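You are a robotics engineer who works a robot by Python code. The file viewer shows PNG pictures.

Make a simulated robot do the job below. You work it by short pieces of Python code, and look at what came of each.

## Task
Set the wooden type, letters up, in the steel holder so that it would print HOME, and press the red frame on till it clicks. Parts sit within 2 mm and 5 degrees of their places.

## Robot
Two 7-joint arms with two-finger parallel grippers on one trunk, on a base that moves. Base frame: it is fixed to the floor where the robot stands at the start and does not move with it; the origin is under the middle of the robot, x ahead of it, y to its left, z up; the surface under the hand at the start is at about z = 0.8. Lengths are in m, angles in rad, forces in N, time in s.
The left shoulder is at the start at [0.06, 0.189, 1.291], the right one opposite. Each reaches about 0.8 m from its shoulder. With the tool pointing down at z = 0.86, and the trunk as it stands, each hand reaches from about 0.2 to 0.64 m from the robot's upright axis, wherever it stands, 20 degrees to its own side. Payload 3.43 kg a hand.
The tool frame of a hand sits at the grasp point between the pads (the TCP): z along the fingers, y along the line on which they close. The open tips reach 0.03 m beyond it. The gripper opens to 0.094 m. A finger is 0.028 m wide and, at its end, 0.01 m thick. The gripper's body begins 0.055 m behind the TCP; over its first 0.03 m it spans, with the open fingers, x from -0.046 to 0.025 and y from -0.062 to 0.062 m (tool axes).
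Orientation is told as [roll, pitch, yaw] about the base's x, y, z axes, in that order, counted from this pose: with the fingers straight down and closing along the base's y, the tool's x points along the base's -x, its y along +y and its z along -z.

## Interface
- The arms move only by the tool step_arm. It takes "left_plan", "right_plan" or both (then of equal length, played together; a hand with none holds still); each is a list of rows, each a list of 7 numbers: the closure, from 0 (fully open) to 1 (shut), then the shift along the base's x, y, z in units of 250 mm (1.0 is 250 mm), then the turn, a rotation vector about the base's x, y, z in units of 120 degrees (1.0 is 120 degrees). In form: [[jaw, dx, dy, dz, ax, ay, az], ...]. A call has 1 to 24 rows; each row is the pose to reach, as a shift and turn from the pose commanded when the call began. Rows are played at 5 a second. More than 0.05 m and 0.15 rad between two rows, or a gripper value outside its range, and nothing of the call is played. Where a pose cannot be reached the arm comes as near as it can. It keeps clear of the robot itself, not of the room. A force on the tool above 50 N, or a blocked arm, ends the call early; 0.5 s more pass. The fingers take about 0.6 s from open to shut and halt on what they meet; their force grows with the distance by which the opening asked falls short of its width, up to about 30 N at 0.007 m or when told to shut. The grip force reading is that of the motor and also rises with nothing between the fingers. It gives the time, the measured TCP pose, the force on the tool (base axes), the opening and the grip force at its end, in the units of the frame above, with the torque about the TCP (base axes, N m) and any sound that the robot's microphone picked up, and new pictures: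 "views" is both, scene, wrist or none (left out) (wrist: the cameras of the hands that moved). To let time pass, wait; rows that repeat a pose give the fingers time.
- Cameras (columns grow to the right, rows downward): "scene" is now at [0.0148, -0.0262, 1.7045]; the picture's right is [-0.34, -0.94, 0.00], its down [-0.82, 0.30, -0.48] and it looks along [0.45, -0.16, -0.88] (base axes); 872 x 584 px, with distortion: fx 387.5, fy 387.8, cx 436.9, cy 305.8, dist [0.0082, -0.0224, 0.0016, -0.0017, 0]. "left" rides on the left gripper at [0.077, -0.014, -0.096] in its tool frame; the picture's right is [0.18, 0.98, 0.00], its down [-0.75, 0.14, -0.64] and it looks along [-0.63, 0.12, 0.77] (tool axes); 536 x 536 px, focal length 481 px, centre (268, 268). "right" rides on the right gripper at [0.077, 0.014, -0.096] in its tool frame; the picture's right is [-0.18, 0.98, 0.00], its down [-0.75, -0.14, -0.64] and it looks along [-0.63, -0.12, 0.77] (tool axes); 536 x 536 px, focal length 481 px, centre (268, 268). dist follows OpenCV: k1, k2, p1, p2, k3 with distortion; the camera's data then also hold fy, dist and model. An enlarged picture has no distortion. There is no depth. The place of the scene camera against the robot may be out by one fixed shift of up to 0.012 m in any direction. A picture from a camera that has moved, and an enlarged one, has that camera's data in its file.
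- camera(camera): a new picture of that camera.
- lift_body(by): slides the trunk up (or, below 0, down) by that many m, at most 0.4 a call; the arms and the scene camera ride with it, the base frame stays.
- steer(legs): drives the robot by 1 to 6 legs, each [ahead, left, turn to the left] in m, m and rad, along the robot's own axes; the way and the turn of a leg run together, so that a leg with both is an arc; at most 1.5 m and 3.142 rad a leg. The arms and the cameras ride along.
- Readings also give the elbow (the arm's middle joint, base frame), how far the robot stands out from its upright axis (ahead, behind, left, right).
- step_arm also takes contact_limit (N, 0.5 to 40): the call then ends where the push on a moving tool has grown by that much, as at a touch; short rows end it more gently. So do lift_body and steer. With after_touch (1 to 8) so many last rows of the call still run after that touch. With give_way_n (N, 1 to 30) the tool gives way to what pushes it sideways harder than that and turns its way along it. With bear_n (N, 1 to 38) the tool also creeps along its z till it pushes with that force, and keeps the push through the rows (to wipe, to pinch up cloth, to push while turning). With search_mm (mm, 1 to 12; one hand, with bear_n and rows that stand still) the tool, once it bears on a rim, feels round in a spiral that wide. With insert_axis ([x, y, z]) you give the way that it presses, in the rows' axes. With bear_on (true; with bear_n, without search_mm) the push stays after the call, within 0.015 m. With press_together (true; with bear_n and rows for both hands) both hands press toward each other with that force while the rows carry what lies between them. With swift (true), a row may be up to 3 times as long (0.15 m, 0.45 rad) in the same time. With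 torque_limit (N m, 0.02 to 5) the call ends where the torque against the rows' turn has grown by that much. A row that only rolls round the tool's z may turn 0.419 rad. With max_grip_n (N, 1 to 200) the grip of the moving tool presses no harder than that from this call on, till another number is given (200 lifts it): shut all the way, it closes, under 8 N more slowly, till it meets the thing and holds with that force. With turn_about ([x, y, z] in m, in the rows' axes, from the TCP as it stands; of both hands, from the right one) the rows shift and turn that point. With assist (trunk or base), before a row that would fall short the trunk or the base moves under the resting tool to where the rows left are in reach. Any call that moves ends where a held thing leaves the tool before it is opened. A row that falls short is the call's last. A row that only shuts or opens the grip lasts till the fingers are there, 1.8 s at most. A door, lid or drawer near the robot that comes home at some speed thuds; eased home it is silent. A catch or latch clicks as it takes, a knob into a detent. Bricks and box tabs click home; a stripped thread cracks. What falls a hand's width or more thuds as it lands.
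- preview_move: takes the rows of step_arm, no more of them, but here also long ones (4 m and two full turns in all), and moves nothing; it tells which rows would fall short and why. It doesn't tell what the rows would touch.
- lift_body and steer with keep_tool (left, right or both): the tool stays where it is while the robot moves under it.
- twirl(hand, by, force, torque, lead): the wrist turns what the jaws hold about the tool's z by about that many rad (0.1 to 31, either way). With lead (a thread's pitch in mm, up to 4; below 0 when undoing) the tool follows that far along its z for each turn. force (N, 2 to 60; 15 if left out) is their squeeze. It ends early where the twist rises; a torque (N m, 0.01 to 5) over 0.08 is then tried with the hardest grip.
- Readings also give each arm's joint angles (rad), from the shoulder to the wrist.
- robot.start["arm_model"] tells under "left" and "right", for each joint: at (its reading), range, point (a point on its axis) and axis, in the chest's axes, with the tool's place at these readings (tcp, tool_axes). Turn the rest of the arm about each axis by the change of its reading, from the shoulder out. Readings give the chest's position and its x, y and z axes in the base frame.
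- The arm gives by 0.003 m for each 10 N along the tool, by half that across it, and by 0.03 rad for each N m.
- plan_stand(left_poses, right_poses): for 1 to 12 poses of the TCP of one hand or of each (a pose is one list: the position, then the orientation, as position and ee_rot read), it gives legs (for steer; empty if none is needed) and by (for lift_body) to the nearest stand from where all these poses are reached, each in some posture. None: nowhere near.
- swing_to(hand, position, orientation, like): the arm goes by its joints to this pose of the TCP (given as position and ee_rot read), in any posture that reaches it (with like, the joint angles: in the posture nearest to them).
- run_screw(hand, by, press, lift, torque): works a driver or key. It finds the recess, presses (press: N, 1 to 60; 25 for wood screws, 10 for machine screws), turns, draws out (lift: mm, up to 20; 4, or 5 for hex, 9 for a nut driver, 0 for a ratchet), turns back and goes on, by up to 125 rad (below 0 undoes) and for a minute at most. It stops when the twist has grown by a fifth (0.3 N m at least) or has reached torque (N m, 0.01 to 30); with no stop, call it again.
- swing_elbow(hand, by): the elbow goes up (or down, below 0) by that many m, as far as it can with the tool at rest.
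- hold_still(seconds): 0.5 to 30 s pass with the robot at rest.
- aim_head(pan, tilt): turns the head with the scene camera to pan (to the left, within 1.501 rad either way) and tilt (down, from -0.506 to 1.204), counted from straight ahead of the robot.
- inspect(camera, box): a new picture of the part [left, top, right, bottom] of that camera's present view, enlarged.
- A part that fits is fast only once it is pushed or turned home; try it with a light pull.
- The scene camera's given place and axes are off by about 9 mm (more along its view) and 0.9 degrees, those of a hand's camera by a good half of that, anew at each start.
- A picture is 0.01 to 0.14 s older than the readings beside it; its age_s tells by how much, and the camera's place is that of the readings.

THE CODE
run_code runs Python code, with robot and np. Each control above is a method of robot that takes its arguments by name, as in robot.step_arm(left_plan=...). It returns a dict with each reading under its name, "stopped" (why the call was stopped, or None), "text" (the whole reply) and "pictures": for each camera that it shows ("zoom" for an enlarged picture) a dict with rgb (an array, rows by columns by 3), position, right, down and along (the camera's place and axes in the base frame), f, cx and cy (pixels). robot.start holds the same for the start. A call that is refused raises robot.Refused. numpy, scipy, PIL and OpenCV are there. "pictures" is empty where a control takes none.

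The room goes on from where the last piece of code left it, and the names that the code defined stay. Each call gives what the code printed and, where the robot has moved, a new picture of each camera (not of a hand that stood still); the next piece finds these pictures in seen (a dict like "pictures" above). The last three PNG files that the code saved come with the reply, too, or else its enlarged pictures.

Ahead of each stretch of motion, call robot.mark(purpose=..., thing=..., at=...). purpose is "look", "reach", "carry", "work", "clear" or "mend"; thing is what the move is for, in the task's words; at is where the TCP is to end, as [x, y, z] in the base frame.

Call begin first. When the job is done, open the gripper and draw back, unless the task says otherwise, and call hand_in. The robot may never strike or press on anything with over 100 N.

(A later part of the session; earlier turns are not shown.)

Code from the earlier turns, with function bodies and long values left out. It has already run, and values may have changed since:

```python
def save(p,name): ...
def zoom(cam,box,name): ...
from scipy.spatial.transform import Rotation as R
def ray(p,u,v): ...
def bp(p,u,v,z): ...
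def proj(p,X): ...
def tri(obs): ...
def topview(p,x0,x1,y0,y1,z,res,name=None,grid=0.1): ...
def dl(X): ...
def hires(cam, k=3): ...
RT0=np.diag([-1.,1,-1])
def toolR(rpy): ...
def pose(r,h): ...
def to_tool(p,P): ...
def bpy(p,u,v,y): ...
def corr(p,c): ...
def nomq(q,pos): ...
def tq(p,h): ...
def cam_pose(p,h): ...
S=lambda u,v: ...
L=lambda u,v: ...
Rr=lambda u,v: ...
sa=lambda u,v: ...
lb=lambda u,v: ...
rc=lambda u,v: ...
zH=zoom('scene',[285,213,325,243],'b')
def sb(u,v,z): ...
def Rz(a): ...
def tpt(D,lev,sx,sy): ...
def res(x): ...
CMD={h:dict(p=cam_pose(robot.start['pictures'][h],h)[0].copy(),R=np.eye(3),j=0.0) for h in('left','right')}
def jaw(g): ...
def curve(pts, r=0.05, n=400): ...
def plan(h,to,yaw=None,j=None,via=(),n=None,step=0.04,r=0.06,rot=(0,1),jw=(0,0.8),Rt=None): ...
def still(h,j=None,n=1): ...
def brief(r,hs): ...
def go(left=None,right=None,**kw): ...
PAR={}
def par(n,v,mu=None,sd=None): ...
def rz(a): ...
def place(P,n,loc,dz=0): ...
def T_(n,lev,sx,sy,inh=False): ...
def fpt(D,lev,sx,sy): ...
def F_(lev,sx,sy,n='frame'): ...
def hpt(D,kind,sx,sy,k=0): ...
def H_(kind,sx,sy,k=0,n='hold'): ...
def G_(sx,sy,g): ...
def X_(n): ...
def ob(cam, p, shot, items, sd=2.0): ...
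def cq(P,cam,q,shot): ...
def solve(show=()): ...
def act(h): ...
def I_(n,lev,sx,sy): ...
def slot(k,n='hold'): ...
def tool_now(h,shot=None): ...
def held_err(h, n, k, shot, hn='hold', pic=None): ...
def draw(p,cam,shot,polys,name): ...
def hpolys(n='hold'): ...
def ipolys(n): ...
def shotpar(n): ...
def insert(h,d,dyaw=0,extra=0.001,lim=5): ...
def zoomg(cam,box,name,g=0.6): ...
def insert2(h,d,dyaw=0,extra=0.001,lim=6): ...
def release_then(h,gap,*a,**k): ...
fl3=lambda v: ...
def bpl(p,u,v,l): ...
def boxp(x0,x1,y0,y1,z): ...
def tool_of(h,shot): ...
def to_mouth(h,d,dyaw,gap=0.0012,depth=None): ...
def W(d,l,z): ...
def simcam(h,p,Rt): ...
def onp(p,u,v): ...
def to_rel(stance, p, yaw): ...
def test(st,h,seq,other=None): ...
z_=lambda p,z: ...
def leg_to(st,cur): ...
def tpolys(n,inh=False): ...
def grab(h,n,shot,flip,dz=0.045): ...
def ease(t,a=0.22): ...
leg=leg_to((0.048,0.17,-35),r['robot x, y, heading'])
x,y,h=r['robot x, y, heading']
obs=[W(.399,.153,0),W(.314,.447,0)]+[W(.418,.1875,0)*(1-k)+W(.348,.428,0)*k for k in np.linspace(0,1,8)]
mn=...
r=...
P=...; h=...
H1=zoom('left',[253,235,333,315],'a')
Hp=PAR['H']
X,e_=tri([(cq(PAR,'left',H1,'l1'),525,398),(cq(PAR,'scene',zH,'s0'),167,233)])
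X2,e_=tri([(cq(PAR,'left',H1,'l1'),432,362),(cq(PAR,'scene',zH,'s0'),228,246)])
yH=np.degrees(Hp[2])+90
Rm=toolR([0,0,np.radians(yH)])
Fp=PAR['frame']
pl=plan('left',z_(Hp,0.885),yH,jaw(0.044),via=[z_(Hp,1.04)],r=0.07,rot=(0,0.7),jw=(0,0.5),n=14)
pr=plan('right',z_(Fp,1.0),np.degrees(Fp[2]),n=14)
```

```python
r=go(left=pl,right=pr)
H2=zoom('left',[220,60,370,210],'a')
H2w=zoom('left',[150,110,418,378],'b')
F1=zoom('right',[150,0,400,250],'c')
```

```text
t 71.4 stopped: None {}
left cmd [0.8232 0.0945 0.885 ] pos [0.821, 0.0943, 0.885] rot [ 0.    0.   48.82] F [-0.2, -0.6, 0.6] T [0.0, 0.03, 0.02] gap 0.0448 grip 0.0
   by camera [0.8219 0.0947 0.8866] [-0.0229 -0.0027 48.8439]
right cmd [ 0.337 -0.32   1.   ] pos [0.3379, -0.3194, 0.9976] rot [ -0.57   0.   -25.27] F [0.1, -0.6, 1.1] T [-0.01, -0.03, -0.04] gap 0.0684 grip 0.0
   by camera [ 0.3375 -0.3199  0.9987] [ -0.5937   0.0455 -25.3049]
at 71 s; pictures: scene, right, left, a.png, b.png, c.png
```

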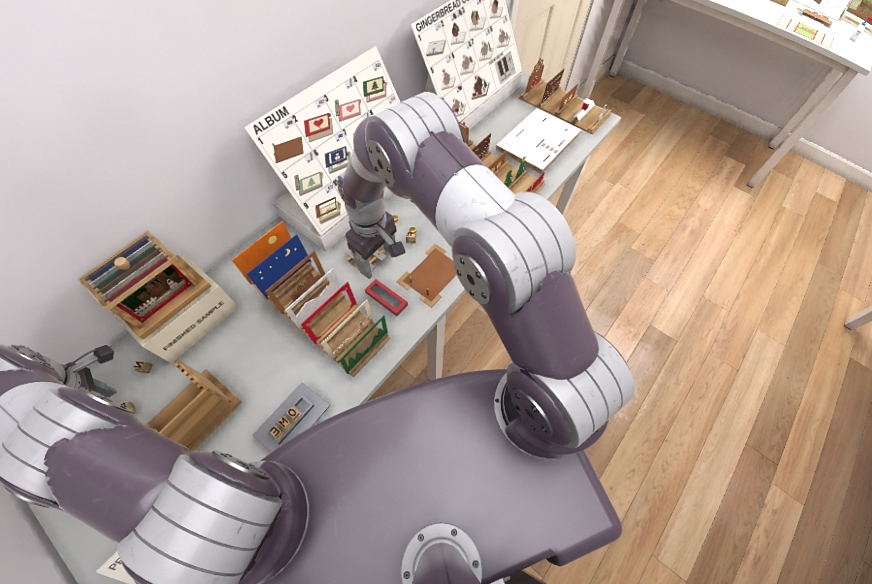

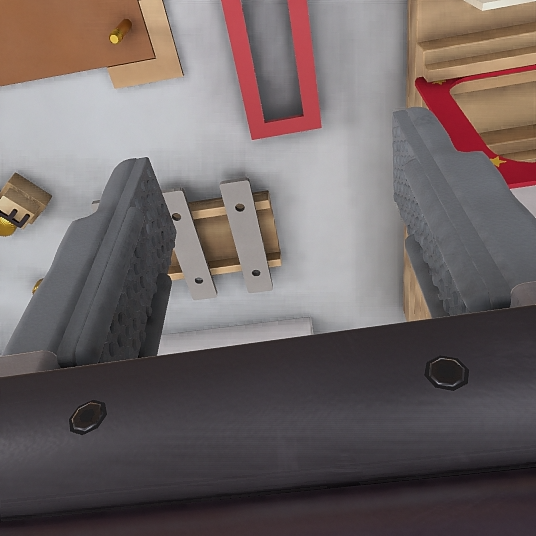

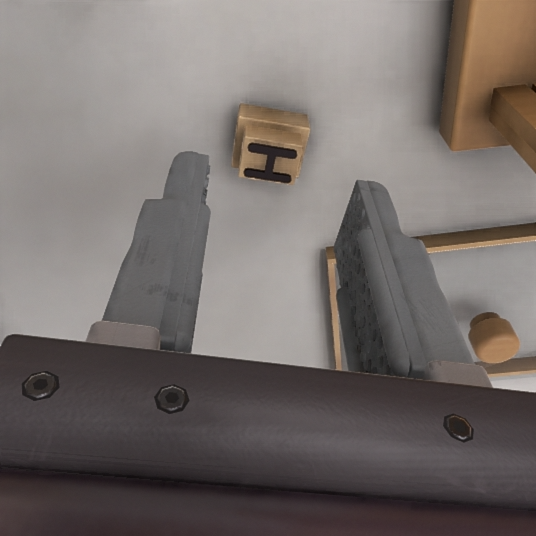

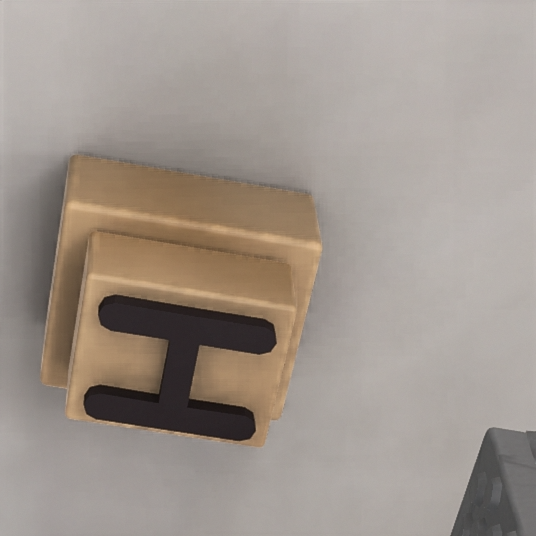

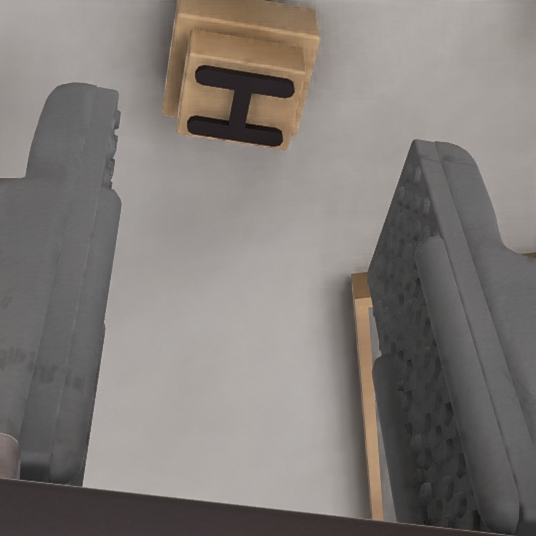

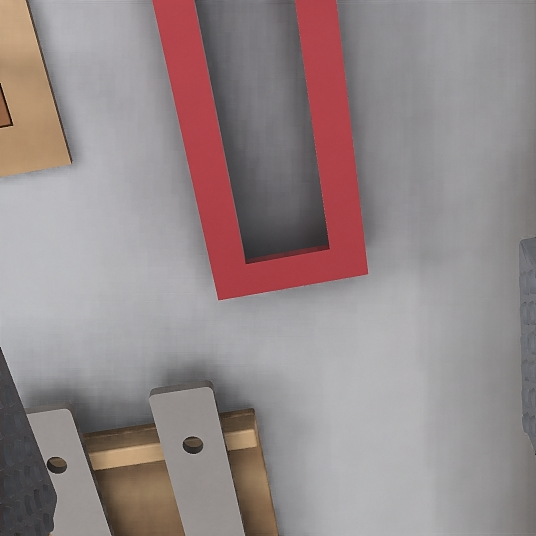

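```python
shotpar('l2');shotpar('r17')
ob('left',H2,'l2',[(T_('H',*o[:3]),*o[3:]) for o in [(3,1,-1,86,275),(3,-1,-1,297,308),(3,-1,1,264,448),(3,1,1,65,419),(2,1,-1,92,231),(2,-1,-1,291,262),(1,1,-1,64,203),(1,-1,-1,323,244),(1,-1,1,281,421),(1,1,1,40,384),(0,1,-1,71,153),(0,-1,-1,314,193)]],2)
ob('left',H2w,None,[(G_(1,-1,.0448),118,91),(G_(1,1,.0448),414,140),(G_(-1,1,.0448),367,275)],3)
ob('right',F1,'r17',[(F_(1,1,-1),218,300),(F_(1,1,1),368,274),(F_(2,1,-1),246,264),(F_(2,1,1),329.5,249)],1.2)
solve(['H','left','zt','frame','l2'])
r=grab('left','H','l2',90)
H3=zoom('left',[205,110,355,260],'a')
```

```text
cost 61.79777450371253
H [ 0.8235  0.0943 -0.7081] +- [0.0009 0.0008 0.0051]
left [-0.003  -0.0014 -0.0109 -0.0039  0.002   0.0043] +- [0.0005 0.0008 0.0012 0.0028 0.0029 0.0025]
zt [0.8007] +- [0.0012]
frame [ 0.3369 -0.32   -0.4459] +- [0.0006 0.0005 0.003 ]
l2 [ 0.0003 -0.0005  0.0011  0.0001 -0.      0.0005] +- [0.0008 0.0007 0.0011 0.0015 0.0015 0.0016]
[ 0.0016 -0.0008 -0.0397] 0.6045590182489207
t 73.7 stopped: None {}
left cmd [0.8247 0.0936 0.8453] pos [0.8221, 0.0932, 0.8463] rot [ 0.06  0.11 49.33] F [-0.3, -0.9, -0.3] T [0.0, -0.01, -0.01] gap 0.021 grip 22.7
   by camera [0.825  0.0939 0.846 ] [ 0.0614  0.1665 49.375 ]
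at 74 s; pictures: scene, left, a.png
```

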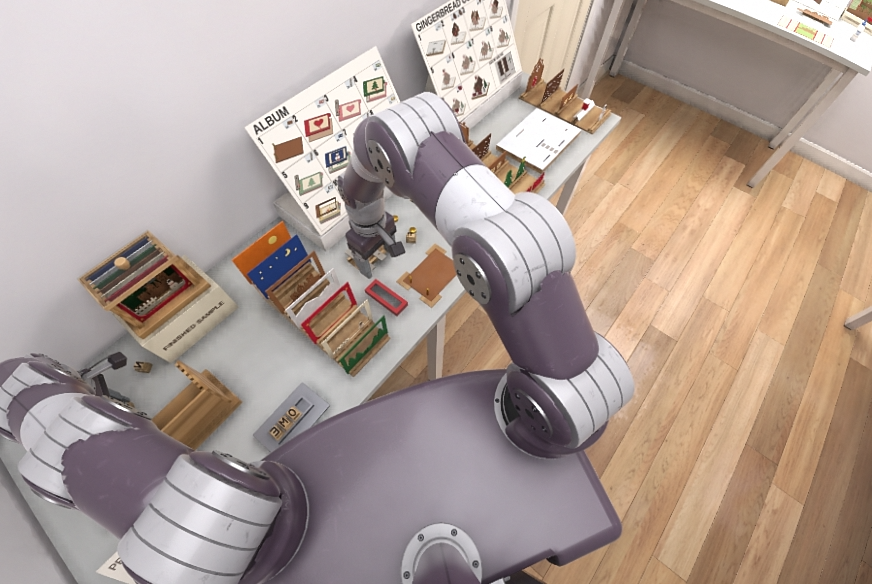

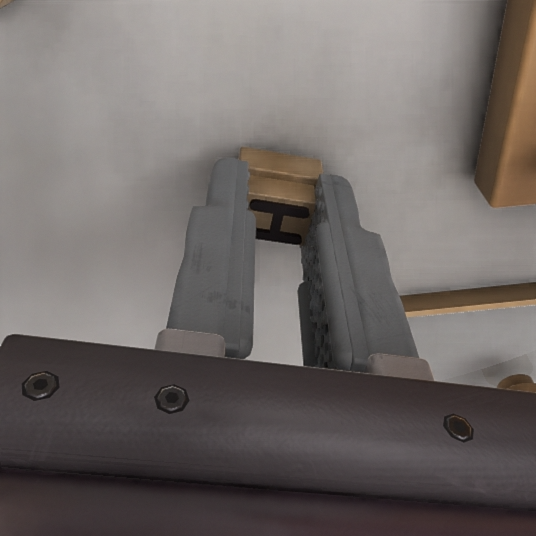

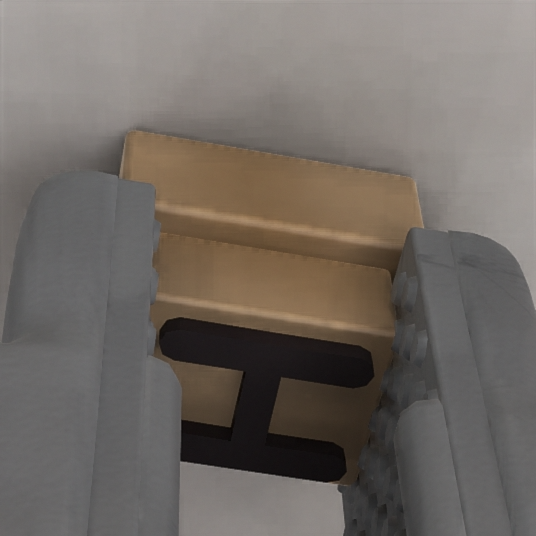

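```python
par('Hh',[0,0,.045,0,0,0],sd=[.003,.0004,.003,.01,.02,.01])
ob('left',H3,None,[(I_('Hh',0,1,-1),128,129),(I_('Hh',0,-1,-1),416,177),(I_('Hh',2,-1,-1),390,269),(I_('Hh',3,-1,-1),395,334),(I_('Hh',3,-1,1),356,486)],2.5)
ob('left',H3,None,[(G_(1,-1,.021),155,184),(G_(1,1,.021),411,228)],5)
solve(['Hh','left'])
T=slot(3);print(T)
c=CMD['left']['p']
tg=np.array([T[0]+0.0005,T[1],0.8695])-toolR([0,0,np.radians(66.5)])@np.r_[PAR['Hh'][:2],0]
rows=plan('left',tg,66.45,via=[z_(c,1.015),z_(tg,1.0)],r=0.07,rot=(0.2,0.85),n=21)
print(np.array([dl(c+np.array(x[1:4])*.25) for x in rows]))
pv=robot.preview_move(left_plan=rows)['text'];print(pv)
if 'every row' in pv:
    robot.mark(purpose='carry',thing='wooden type H',at=fl3([T[0],T[1],0.854]))
    r=go(left=rows)
    H4=zoomg('left',[205,70,355,220],'a',0.8)
    H4w=zoomg('left',[100,0,500,400],'b',0.8)
```

```text
cost 63.1141781578294
Hh [ 0.0004  0.      0.0456 -0.0032  0.0014 -0.0031] +- [0.0007 0.0002 0.0014 0.0085 0.0125 0.008 ]
left [-0.003  -0.0013 -0.0109 -0.0039  0.0017  0.0043] +- [0.0005 0.0008 0.0011 0.0028 0.0028 0.0025]
[ 0.4376 -0.0042  0.8091]
[[0.7226 0.4084 0.8496]
 [0.7226 0.4084 0.8624]
 [0.7226 0.4084 0.8837]
 [0.7226 0.4084 0.9136]
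 [0.7224 0.4083 0.9514]
 [0.7139 0.4018 0.9889]
 [0.6883 0.3824 1.0101]
 [0.657  0.3587 1.0119]
 [0.6256 0.3349 1.0104]
 [0.5942 0.3111 1.0089]
 [0.5627 0.2873 1.0075]
 [0.5313 0.2635 1.006 ]
 [0.4999 0.2396 1.0045]
 [0.4685 0.2158 1.003 ]
 [0.4375 0.1923 0.9976]
 [0.4132 0.1739 0.9739]
 [0.4051 0.1678 0.9378]
 [0.4049 0.1677 0.9079]
 [0.4049 0.1677 0.8866]
 [0.4049 0.1677 0.8738]
 [0.4049 0.1677 0.8695]]
every row is in reach
t 78.9 stopped: None {}
left cmd [ 0.4382 -0.0039  0.8695] pos [0.4369, -0.0024, 0.8682] rot [ 0.   -0.06 66.52] F [0.0, 0.9, -0.3] T [-0.02, -0.01, -0.01] gap 0.021 grip 23.0
   by camera [ 0.4383 -0.0032  0.8689] [ 0.045   0.1445 66.5073]
at 79 s; pictures: scene, left, a.png, b.png
```

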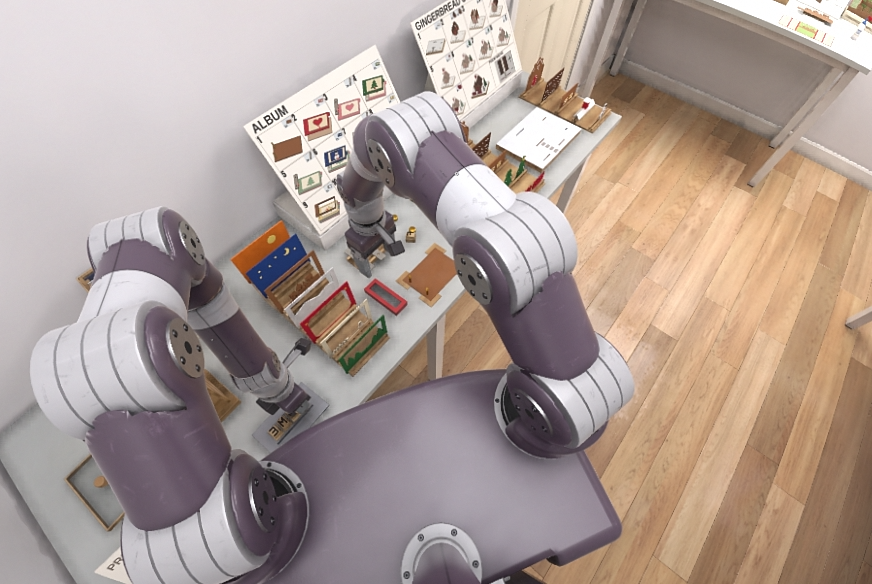

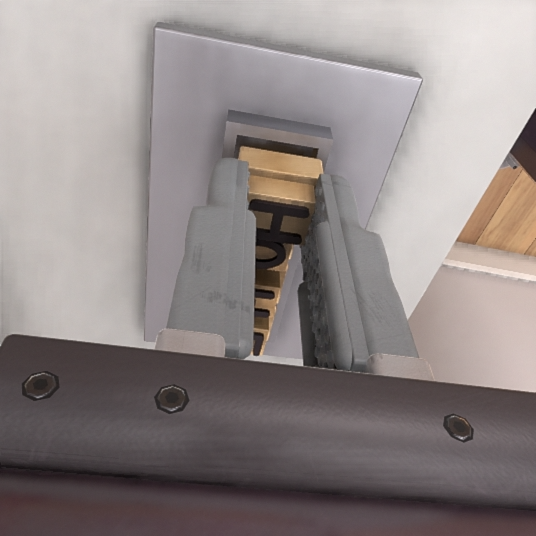

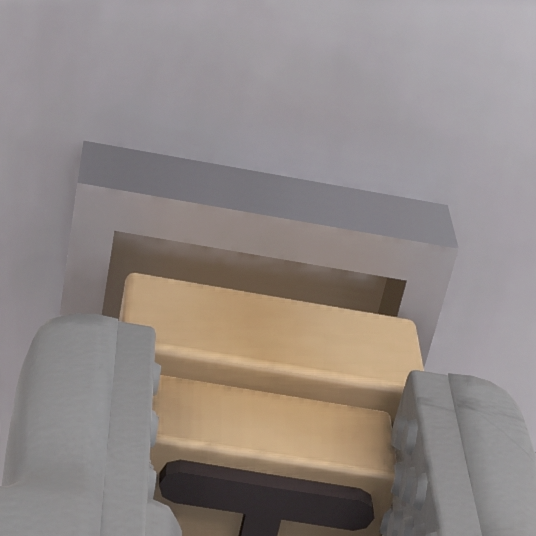

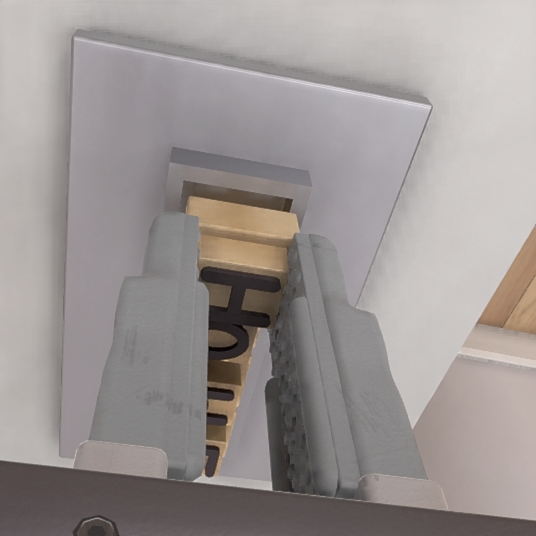

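```python
par('l3',np.zeros(6),sd=[.0015]*3+[.002]*3)
ob('left',H4w,'l3',[(H_('plate',1,-1),73,37),(H_('plate',-1,-1),432,107),(H_('plate',1,1),58.5,457)],1.2)
ob('left',H4,'l3',[(H_('poc',1,-1,3),114,231),(H_('poc',-1,-1,3),407,280),(H_('rim',1,-1),77,181.5),(H_('rim0',1,-1),84,141),(H_('rim',-1,-1),458,248),(H_('rim0',-1,-1),447.5,205)],1.2)
ob('left',H4,None,[(I_('Hh',0,1,-1),127.5,272),(I_('Hh',0,-1,-1),416,320)],2)
solve(['Hh','hold','l3','left'])
d,e=held_err('left','Hh',3,'l3');print(dl(d),tool_of('left','l3'))
if np.abs(d[:2]).max()<0.004 and d[2]<-0.012:
    r=to_mouth('left',d,-e[2]*0.7,gap=0.0014)
    H5=zoomg('left',[205,70,355,220],'a',0.8)
    H5w=zoomg('left',[100,0,500,400],'b',0.8)
```

```text
cost 65.42320316670092
Hh [ 0.0004  0.      0.0455 -0.0038  0.0016 -0.0033] +- [0.0006 0.0002 0.0013 0.0082 0.0114 0.007 ]
hold [ 0.4526  0.0301 -0.4112] +- [0.0003 0.0003 0.0017]
l3 [0.0013 0.0006 0.0005 0.0002 0.0006 0.0003] +- [0.0005 0.0005 0.0008 0.0019 0.002  0.0018]
left [-0.0031 -0.0012 -0.0108 -0.0032  0.0021  0.0048] +- [0.0005 0.0007 0.001  0.0025 0.0027 0.0021]
foot [ 0.4369 -0.0026  0.8234] to go [ 0.0008 -0.0017 -0.0145] turn error deg [-0.111   0.373   0.2632]
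[ 0.0014 -0.0012 -0.0145] (array([ 0.4372, -0.0021,  0.8689]), array([ 0.0797,  0.1618, 66.5131]))
t 79.7 stopped: None {}
left cmd [ 0.439  -0.0056  0.8664] pos [0.4366, -0.0044, 0.8664] rot [ 0.11 -0.06 66.52] F [0.4, 0.0, 0.3] T [0.01, 0.05, 0.0] gap 0.021 grip 23.0
   by camera [ 0.4377 -0.0042  0.8661] [-0.0312  0.1865 66.424 ]
at 80 s; pictures: scene, left, a.png, b.png
```

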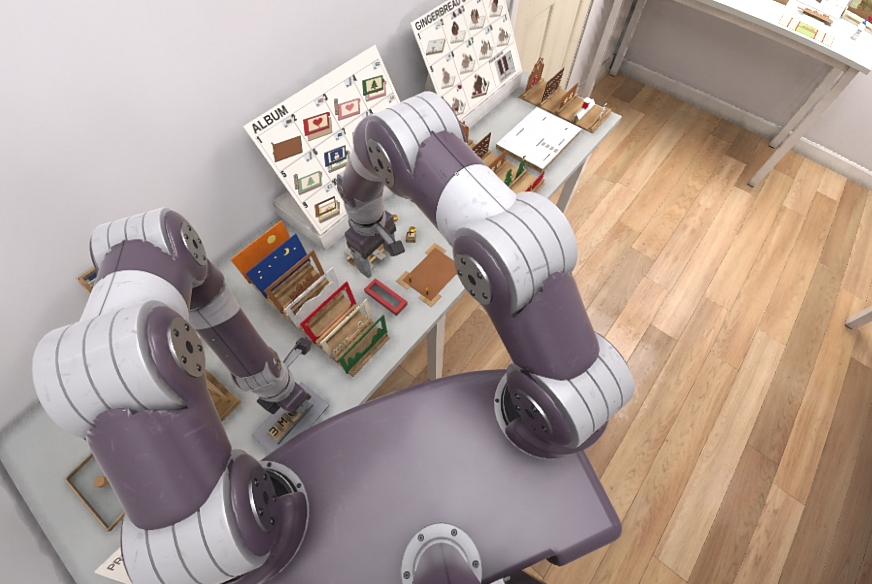

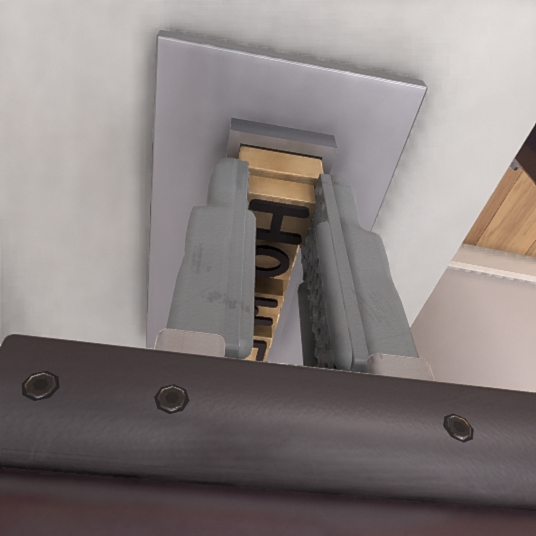

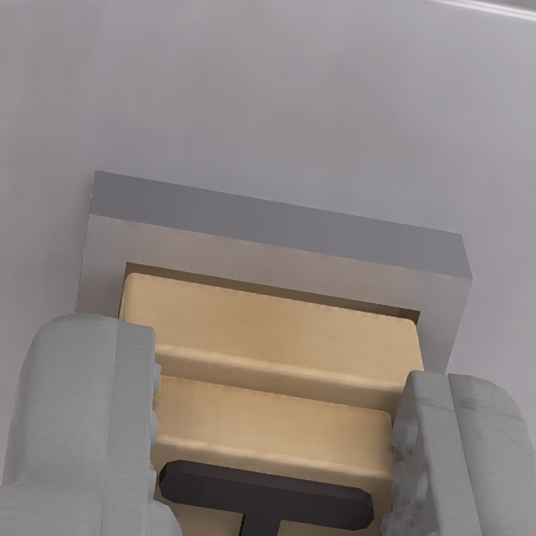

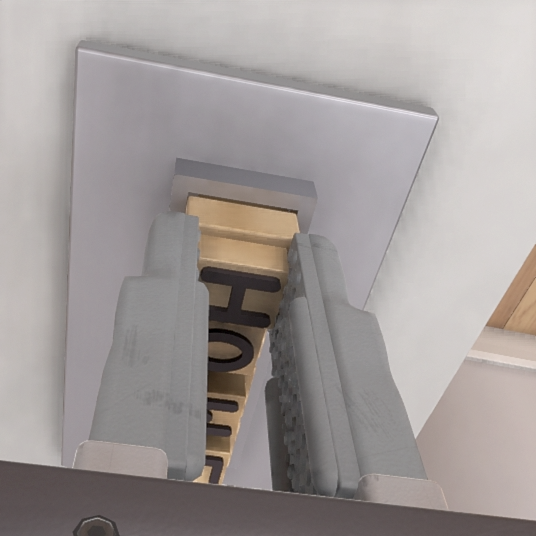

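```python
par('l4',np.zeros(6),sd=[.0015]*3+[.002]*3)
ob('left',H5w,'l4',[(H_('plate',1,-1),77,48),(H_('plate',-1,-1),438.5,118)],1.2)
ob('left',H5,'l4',[(H_('poc',1,-1,3),125.5,262),(H_('poc',-1,-1,3),420.5,311),(H_('rim',1,-1),89,213),(H_('rim0',1,-1),95,171),(H_('rim',-1,-1),472.5,279),(H_('rim0',-1,-1),461,234.5)],1.2)
solve(['l4'])
d,e=held_err('left','Hh',3,'l4');print(dl(d),tool_of('left','l4'))
if np.abs(d[:2]).max()<0.0015:
    r=insert2('left',d,-e[2]*.5,extra=0.0012)
    H6=zoomg('left',[205,70,355,220],'a',0.8)
```

```text
cost 66.36293587122353
l4 [-0.0001  0.      0.0003  0.0002 -0.      0.0001] +- [0.0005 0.0005 0.0007 0.002  0.0019 0.0017]
foot [ 0.4376 -0.0045  0.8204] to go [ 0.      0.0003 -0.0114] turn error deg [-0.1997  0.2935  0.1613]
[-0.0001  0.0003 -0.0114] (array([ 0.4378, -0.004 ,  0.8659]), array([-0.0307,  0.2011, 66.4176]))
t 81.2 stopped: None {}
left cmd [ 0.439  -0.0053  0.8538] pos [0.4374, -0.0056, 0.855] rot [ 0.   -0.06 66.52] F [-0.1, 1.4, 0.5] T [0.04, -0.01, -0.01] gap 0.021 grip 22.4
   by camera [ 0.4382 -0.0043  0.8549] [ 0.003   0.0928 66.5454]
at 81 s; pictures: scene, left, a.png
```

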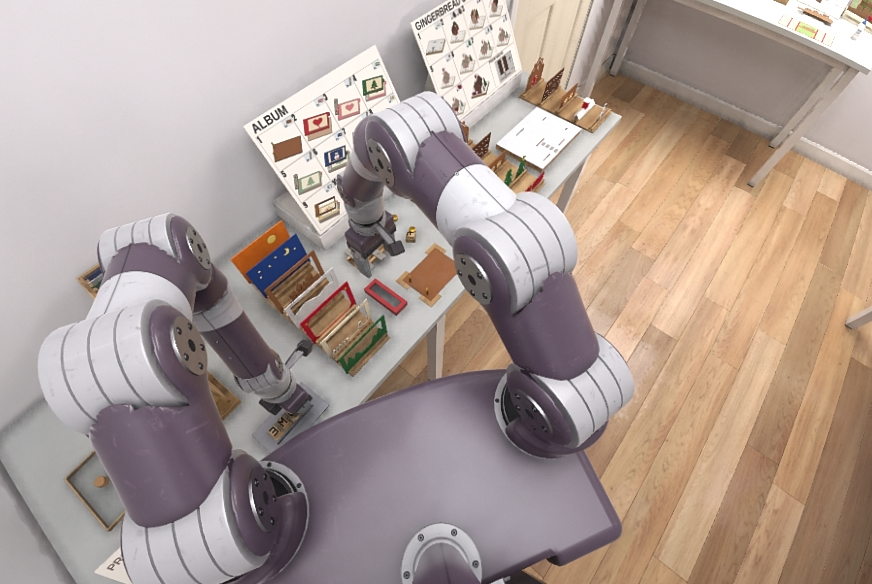

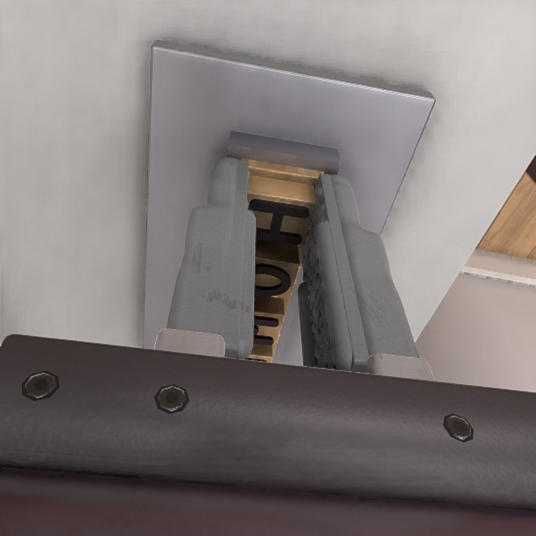

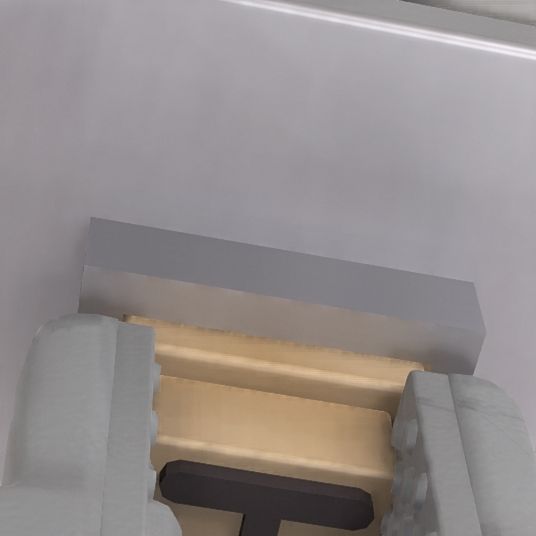

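```python
c=CMD['left']['p'];park=W(0.40,0.45,1.03)
CMD['right']['R']=R.from_euler('x',-0.5,degrees=True).as_matrix()@CMD['right']['R']
pl=release_then('left',0.04,park,None,jaw(0.048),via=[z_(c,1.0)],r=0.09,n=14)
Fp=PAR['frame']
pr=plan('right',z_(Fp,0.872),np.degrees(Fp[2])-0.2,jaw(0.062),n=15)
pv=robot.preview_move(left_plan=pl,right_plan=pr)['text'];print(pv)
if 'every row' in pv:
    robot.mark(purpose='clear',thing='wooden type H',at=fl3(c))
    r=go(left=pl[:1],views='none')
    robot.mark(purpose='reach',thing='red frame',at=fl3(z_(Fp,0.835)))
    r=go(left=pl[1:],right=plan('right',z_(Fp,0.872),np.degrees(Fp[2])-0.2,jaw(0.062),n=14))
    F2=zoom('right',[100,0,450,350],'a')
    zoom('scene',[240,378,340,453],'b')
```

```text
every row is in reach
t 81.9 stopped: None {}
left cmd [ 0.439  -0.0053  0.8538] pos [0.4371, -0.0048, 0.8555] rot [ 0.   -0.06 66.52] F [0.2, -0.1, -0.2] T [0.0, -0.01, 0.01] gap 0.04 grip 0.0
t 85.1 stopped: None {}
left cmd [0.544  0.2579 1.03  ] pos [0.5425, 0.2595, 1.028] rot [ 0.11 -0.11 66.12] F [0.1, 1.3, 0.4] T [-0.02, -0.03, 0.0] gap 0.0459 grip 0.0
   by camera [0.5416 0.2593 1.0295] [ 0.138   0.077  66.0756]
right cmd [ 0.337 -0.32   0.872] pos [0.3361, -0.3207, 0.87] rot [ -0.06   0.17 -25.9 ] F [-0.8, 0.1, 0.1] T [0.01, -0.01, 0.01] gap 0.0625 grip 0.1
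   by camera [ 0.3369 -0.321   0.8701] [ -0.1129   0.2727 -25.8126]
at 85 s; pictures: scene, right, left, a.png, b.png
```

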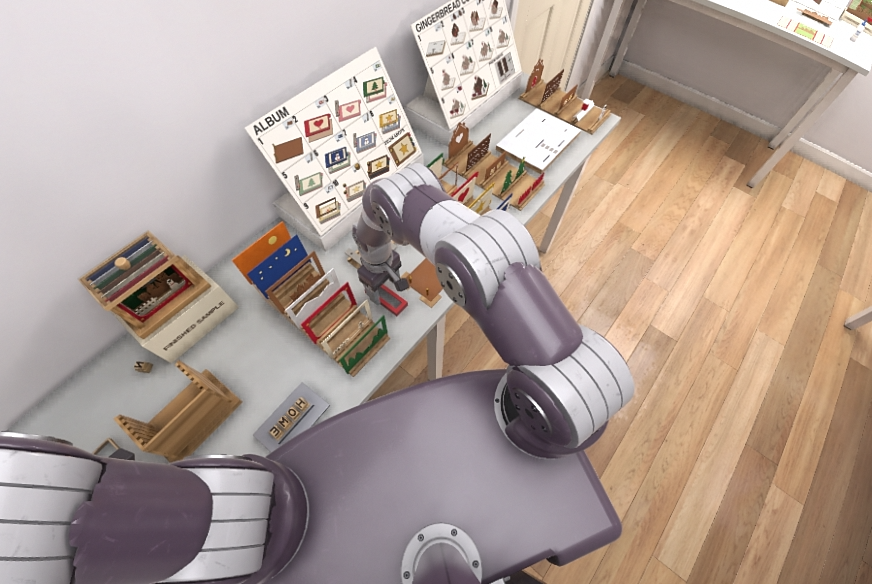

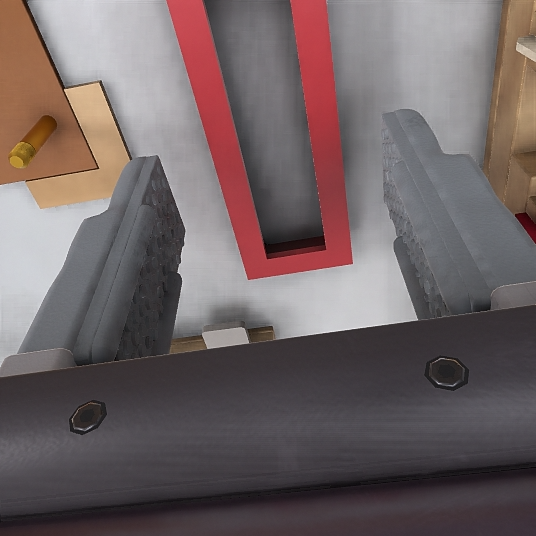

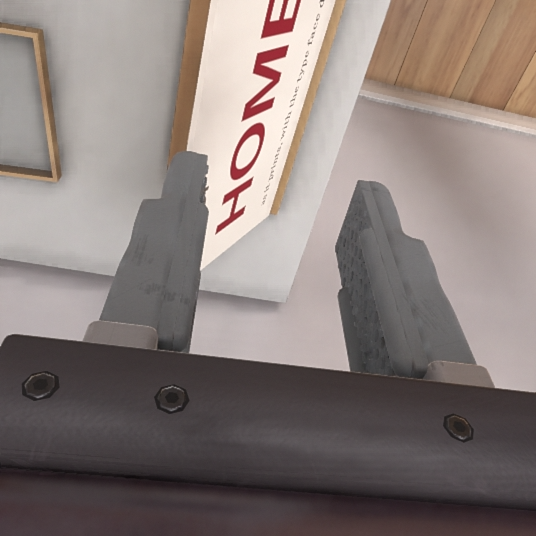

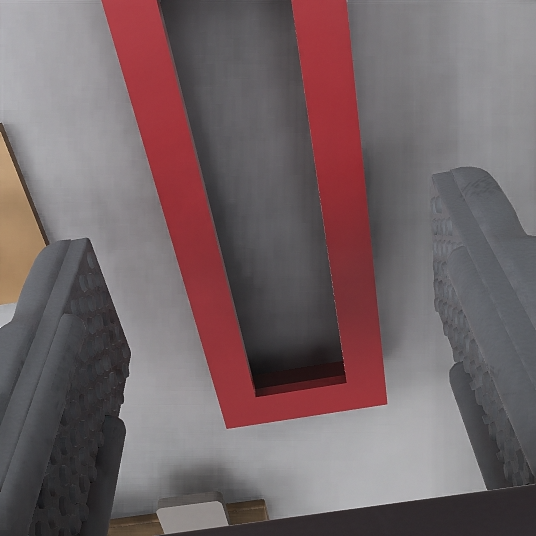

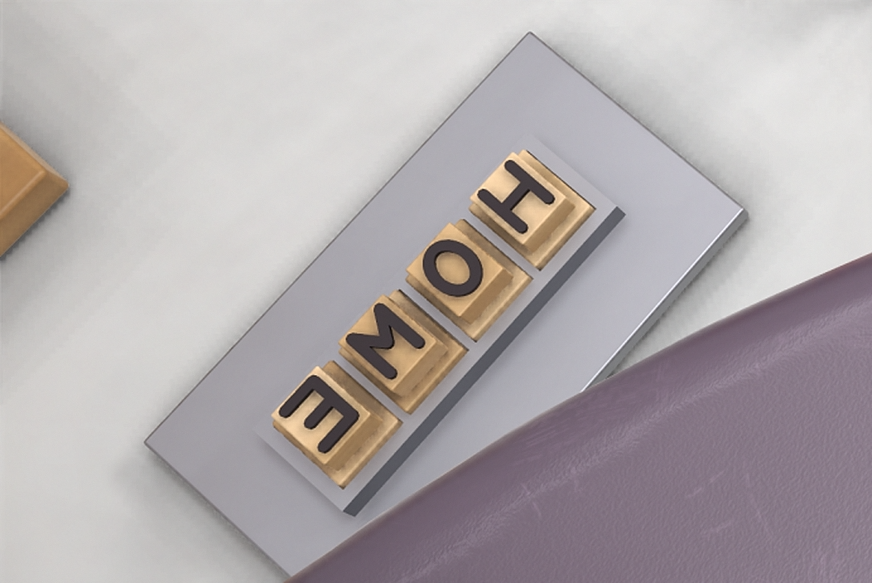

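```python
shotpar('r18');NL=[0]
def free(v0):
    NL[0]+=1;n='u%d'%NL[0];par(n,[v0],sd=[1.]);return n
def Fl_(lev,s0,sy,n='frame'):
    u=free(s0); return lambda P:place(P,n,fpt(P['fD'],lev,P[u][0],sy))
ob('right',F2,'r18',[(F_(1,1,-1),226,429),(F_(1,1,1),386.5,404),(F_(2,1,-1),256,397),(F_(2,1,1),346.5,382.5),(Fl_(1,-.7,-1),102,0),(Fl_(1,-.7,1),347,0),(Fl_(2,-.7,1),292,0)],1.2)
solve(['frame','fD','zt','r18'])
p,e=tool_of('right','r18');Fp=PAR['frame'];dd=z_(Fp,PAR['zt'][0]+0.0345)-p;dy=np.degrees(Fp[2])-e[2];print(dd,dy,e)
rows=plan('right',CMD['right']['p']+dd,j=jaw(0.057),n=5,Rt=R.from_euler('xyz',[-e[0]*.6,-e[1]*.6,dy],degrees=True).as_matrix()@CMD['right']['R']);rows+=[[1.0]+rows[-1][1:]]
assert np.abs(dd[:2]).max()<0.005 and abs(dy)<3
r=go(right=rows,max_grip_n=30)
F3=zoomg('right',[100,0,450,350],'a',0.8)
F3b=zoomg('right',[140,0,360,220],'b',0.8)
F3s=zoom('scene',[355,265,425,325],'c')
```

```text
cost 67.10567315404252
frame [ 0.337  -0.3201 -0.4463] +- [0.0006 0.0005 0.0023]
fD [0.1127 0.0433 0.0175 0.094  0.0237] +- [0.0004 0.0002 0.0005 0.0004 0.0002]
zt [0.8008] +- [0.0011]
r18 [ 0.0003 -0.0004 -0.      0.0002  0.0003 -0.0001] +- [0.0005 0.0005 0.0008 0.0015 0.0015 0.0014]
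[ 0.0001  0.0004 -0.0346] 0.2240254377682831 [ -0.1009   0.2799 -25.7953]
t 87.4 stopped: None {}
right cmd [ 0.3371 -0.3196  0.8374] pos [0.3368, -0.3187, 0.8364] rot [  0.4    0.17 -25.61] F [0.2, 1.2, -0.8] T [-0.04, -0.01, -0.02] gap 0.0427 grip 30.2
   by camera [ 0.3372 -0.3179  0.835 ] [  0.44     0.2231 -25.5149]
at 87 s; pictures: scene, right, a.png, b.png, c.png
```

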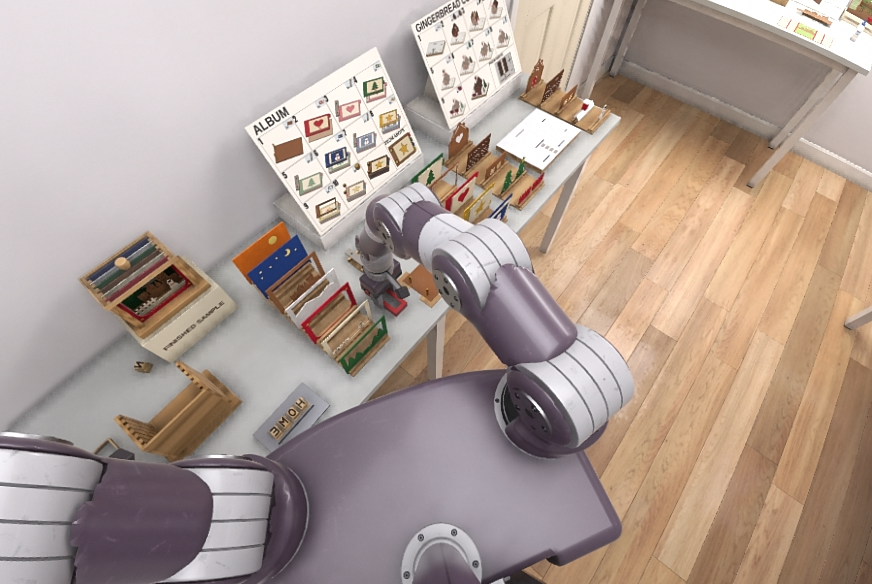

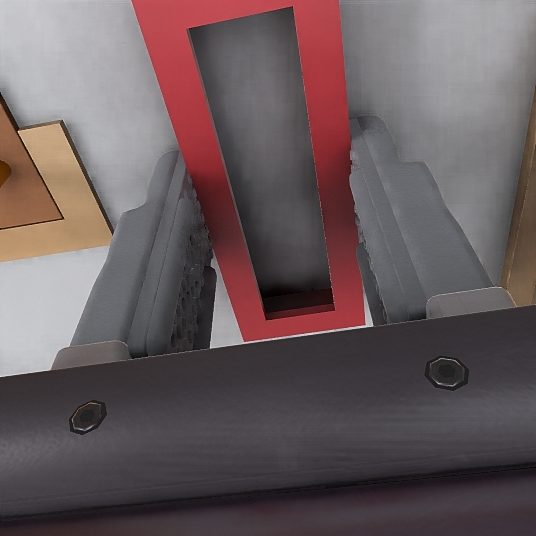

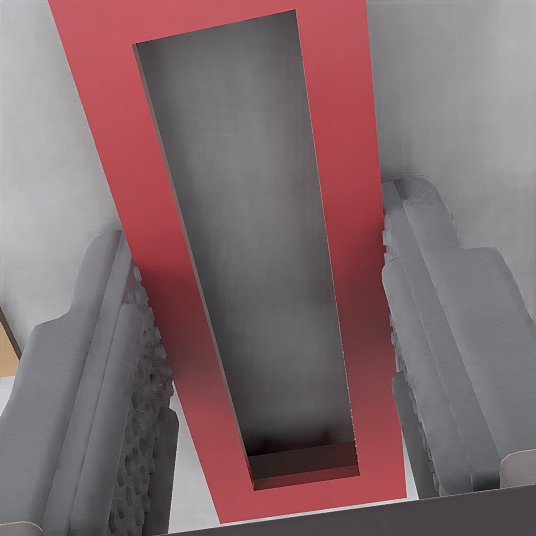

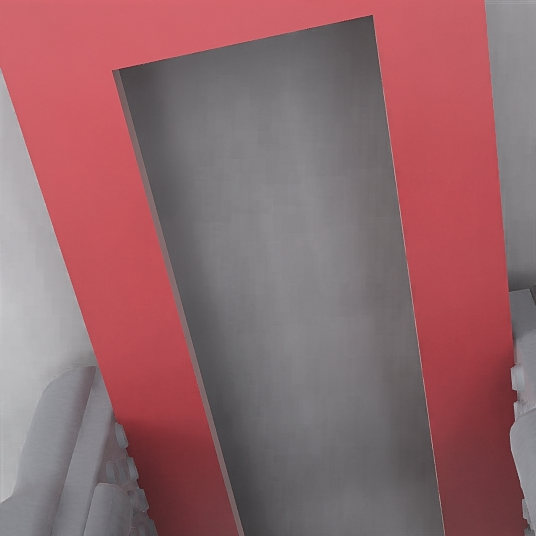

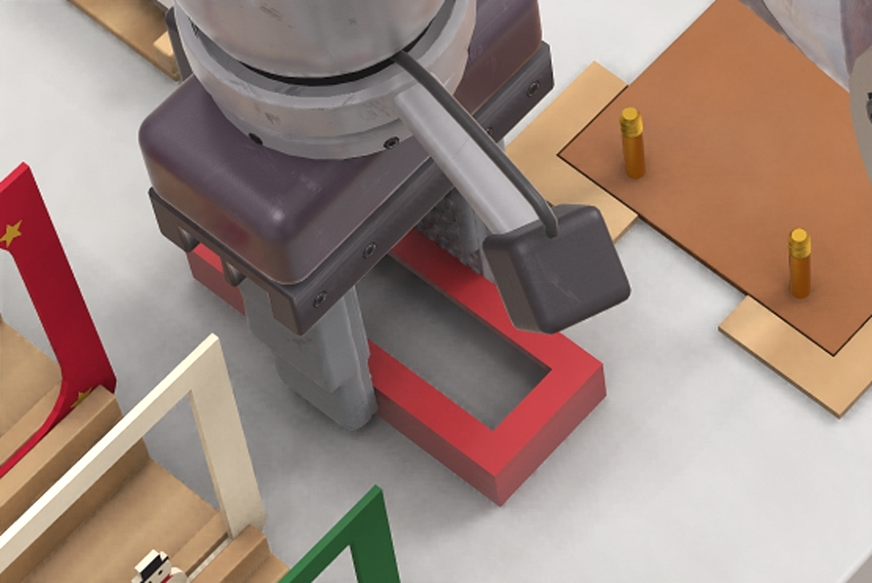

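```python
par('Fh',[0,0,.0345,0,0,0],sd=[.003,.0004,.003,.01,.02,.01])
def J_(lev,sx,sy,n='Fh'):
    return lambda P:P[n][:3]+R.from_rotvec(P[n][3:]).as_matrix()@RT0@fpt(P['fD'],lev,P[sx][0] if isinstance(sx,str) else sx,sy)
ob('right',F3,None,[(J_(2,-1,-1),132,44),(J_(2,-1,1),295.5,9.5),(J_(2,1,-1),253,491),(J_(2,1,1),359.5,476),(J_(1,1,-1),221,524),(J_(1,1,1),406.5,497.5),(J_(1,free(-.9),-1),48.5,0),(J_(1,free(-.9),1),366.5,0)],1.0)
ob('right',F3b,None,[(J_(2,-1,-1),112,70),(J_(2,-1,1),373,15)],1.2)
solve(['Fh','fD','hold'])
c=CMD['right']['p'];hc=PAR['hold']
tg=z_(hc,0.864)-toolR([0,0,np.radians(66.45)])@np.r_[PAR['Fh'][:2],0]
rows=plan('right',tg,66.45,via=[z_(c,1.02),z_(tg,1.02)],r=0.075,rot=(0.18,0.8),n=22)
print(np.array([np.r_[dl(c+np.array(x[1:4])*.25),x[6]*120] for x in rows]))
pv=robot.preview_move(right_plan=rows+[rows[-1][:3]+[rows[-1][3]-0.03/.25]+rows[-1][4:]])['text'];print(pv)
```

```text
cost 69.63724360244643
Fh [ 0.0004 -0.0001  0.0349  0.0021 -0.0034 -0.0004] +- [0.0004 0.0002 0.0011 0.0068 0.0062 0.0021]
fD [0.1128 0.0433 0.0175 0.0939 0.0238] +- [0.0004 0.0002 0.0005 0.0004 0.0002]
hold [ 0.4526  0.0301 -0.411 ] +- [0.0003 0.0003 0.0016]
[[ 0.4352 -0.1625  0.8413  0.    ]
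 [ 0.4352 -0.1625  0.8531  0.    ]
 [ 0.4352 -0.1625  0.8727  0.    ]
 [ 0.4352 -0.1625  0.9001  0.    ]
 [ 0.4352 -0.1625  0.9353  0.    ]
 [ 0.4349 -0.1593  0.9729  4.2457]
 [ 0.4333 -0.14    1.0048 12.8891]
 [ 0.4305 -0.1053  1.0188 21.5325]
 [ 0.4273 -0.0676  1.02   30.176 ]
 [ 0.4242 -0.0298  1.02   38.8194]
 [ 0.4211  0.008   1.02   47.4628]
 [ 0.418   0.0458  1.02   56.1063]
 [ 0.4149  0.0836  1.02   64.7497]
 [ 0.4117  0.1214  1.02   73.3932]
 [ 0.4086  0.1589  1.0165 82.0366]
 [ 0.4061  0.1903  0.9967 90.68  ]
 [ 0.4049  0.2039  0.9618 91.9593]
 [ 0.4048  0.205   0.9267 91.9593]
 [ 0.4048  0.205   0.8993 91.9593]
 [ 0.4048  0.205   0.8797 91.9593]
 [ 0.4048  0.205   0.8679 91.9593]
 [ 0.4048  0.205   0.864  91.9593]]
every row is in reach
at 87 s; pictures: scene
```

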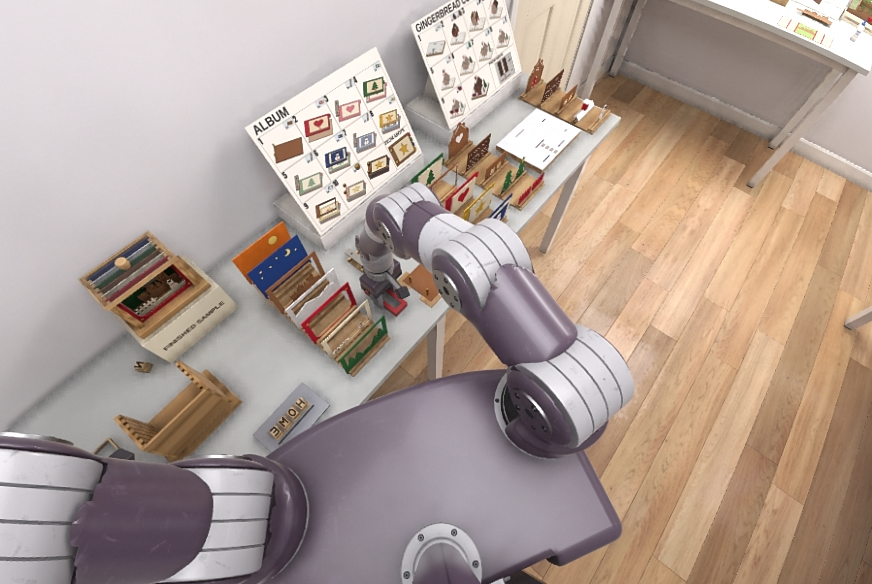

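```python
robot.mark(purpose='carry',thing='red frame',at=fl3(z_(hc,0.845)))
r=go(right=rows)
F4=zoomg('right',[70,0,440,370],'a',0.8)
F4b=zoomg('right',[160,0,340,180],'b',0.8)
F4c=zoomg('right',[210,170,390,350],'c',0.7)
```

```text
Traceback (most recent call last):
  File "code69", line 3, in <module>
    r=go(right=rows)
  File "code14", line 43, in go
    r=robot.step_arm(**a,**kw); hs=[]
Refused: row 9 steps farther than a row can; nothing moved
at 87 s; pictures: scene
```

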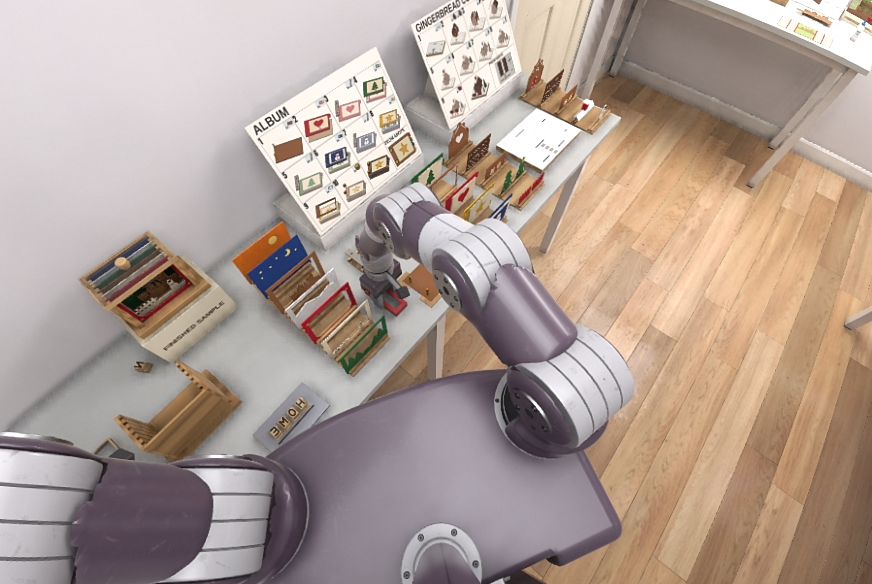

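```python
rows=plan('right',tg,66.45,via=[z_(c,1.02),z_(tg,1.02)],r=0.075,rot=(0.18,0.87),n=22)
r=go(right=rows)
F4=zoomg('right',[70,0,440,370],'a',0.8)
F4b=zoomg('right',[160,0,340,180],'b',0.8)
F4c=zoomg('right',[210,170,390,350],'c',0.7)
```

```text
t 92.2 stopped: None {}
right cmd [0.4527 0.0305 0.864 ] pos [0.4501, 0.031, 0.8618] rot [ 0.4   0.06 66.52] F [0.3, 0.2, 0.2] T [-0.01, 0.01, 0.02] gap 0.0427 grip 30.2
   by camera [0.451  0.0321 0.8628] [ 0.2813  0.0556 66.5671]
at 92 s; pictures: scene, right, a.png, b.png, c.png
```

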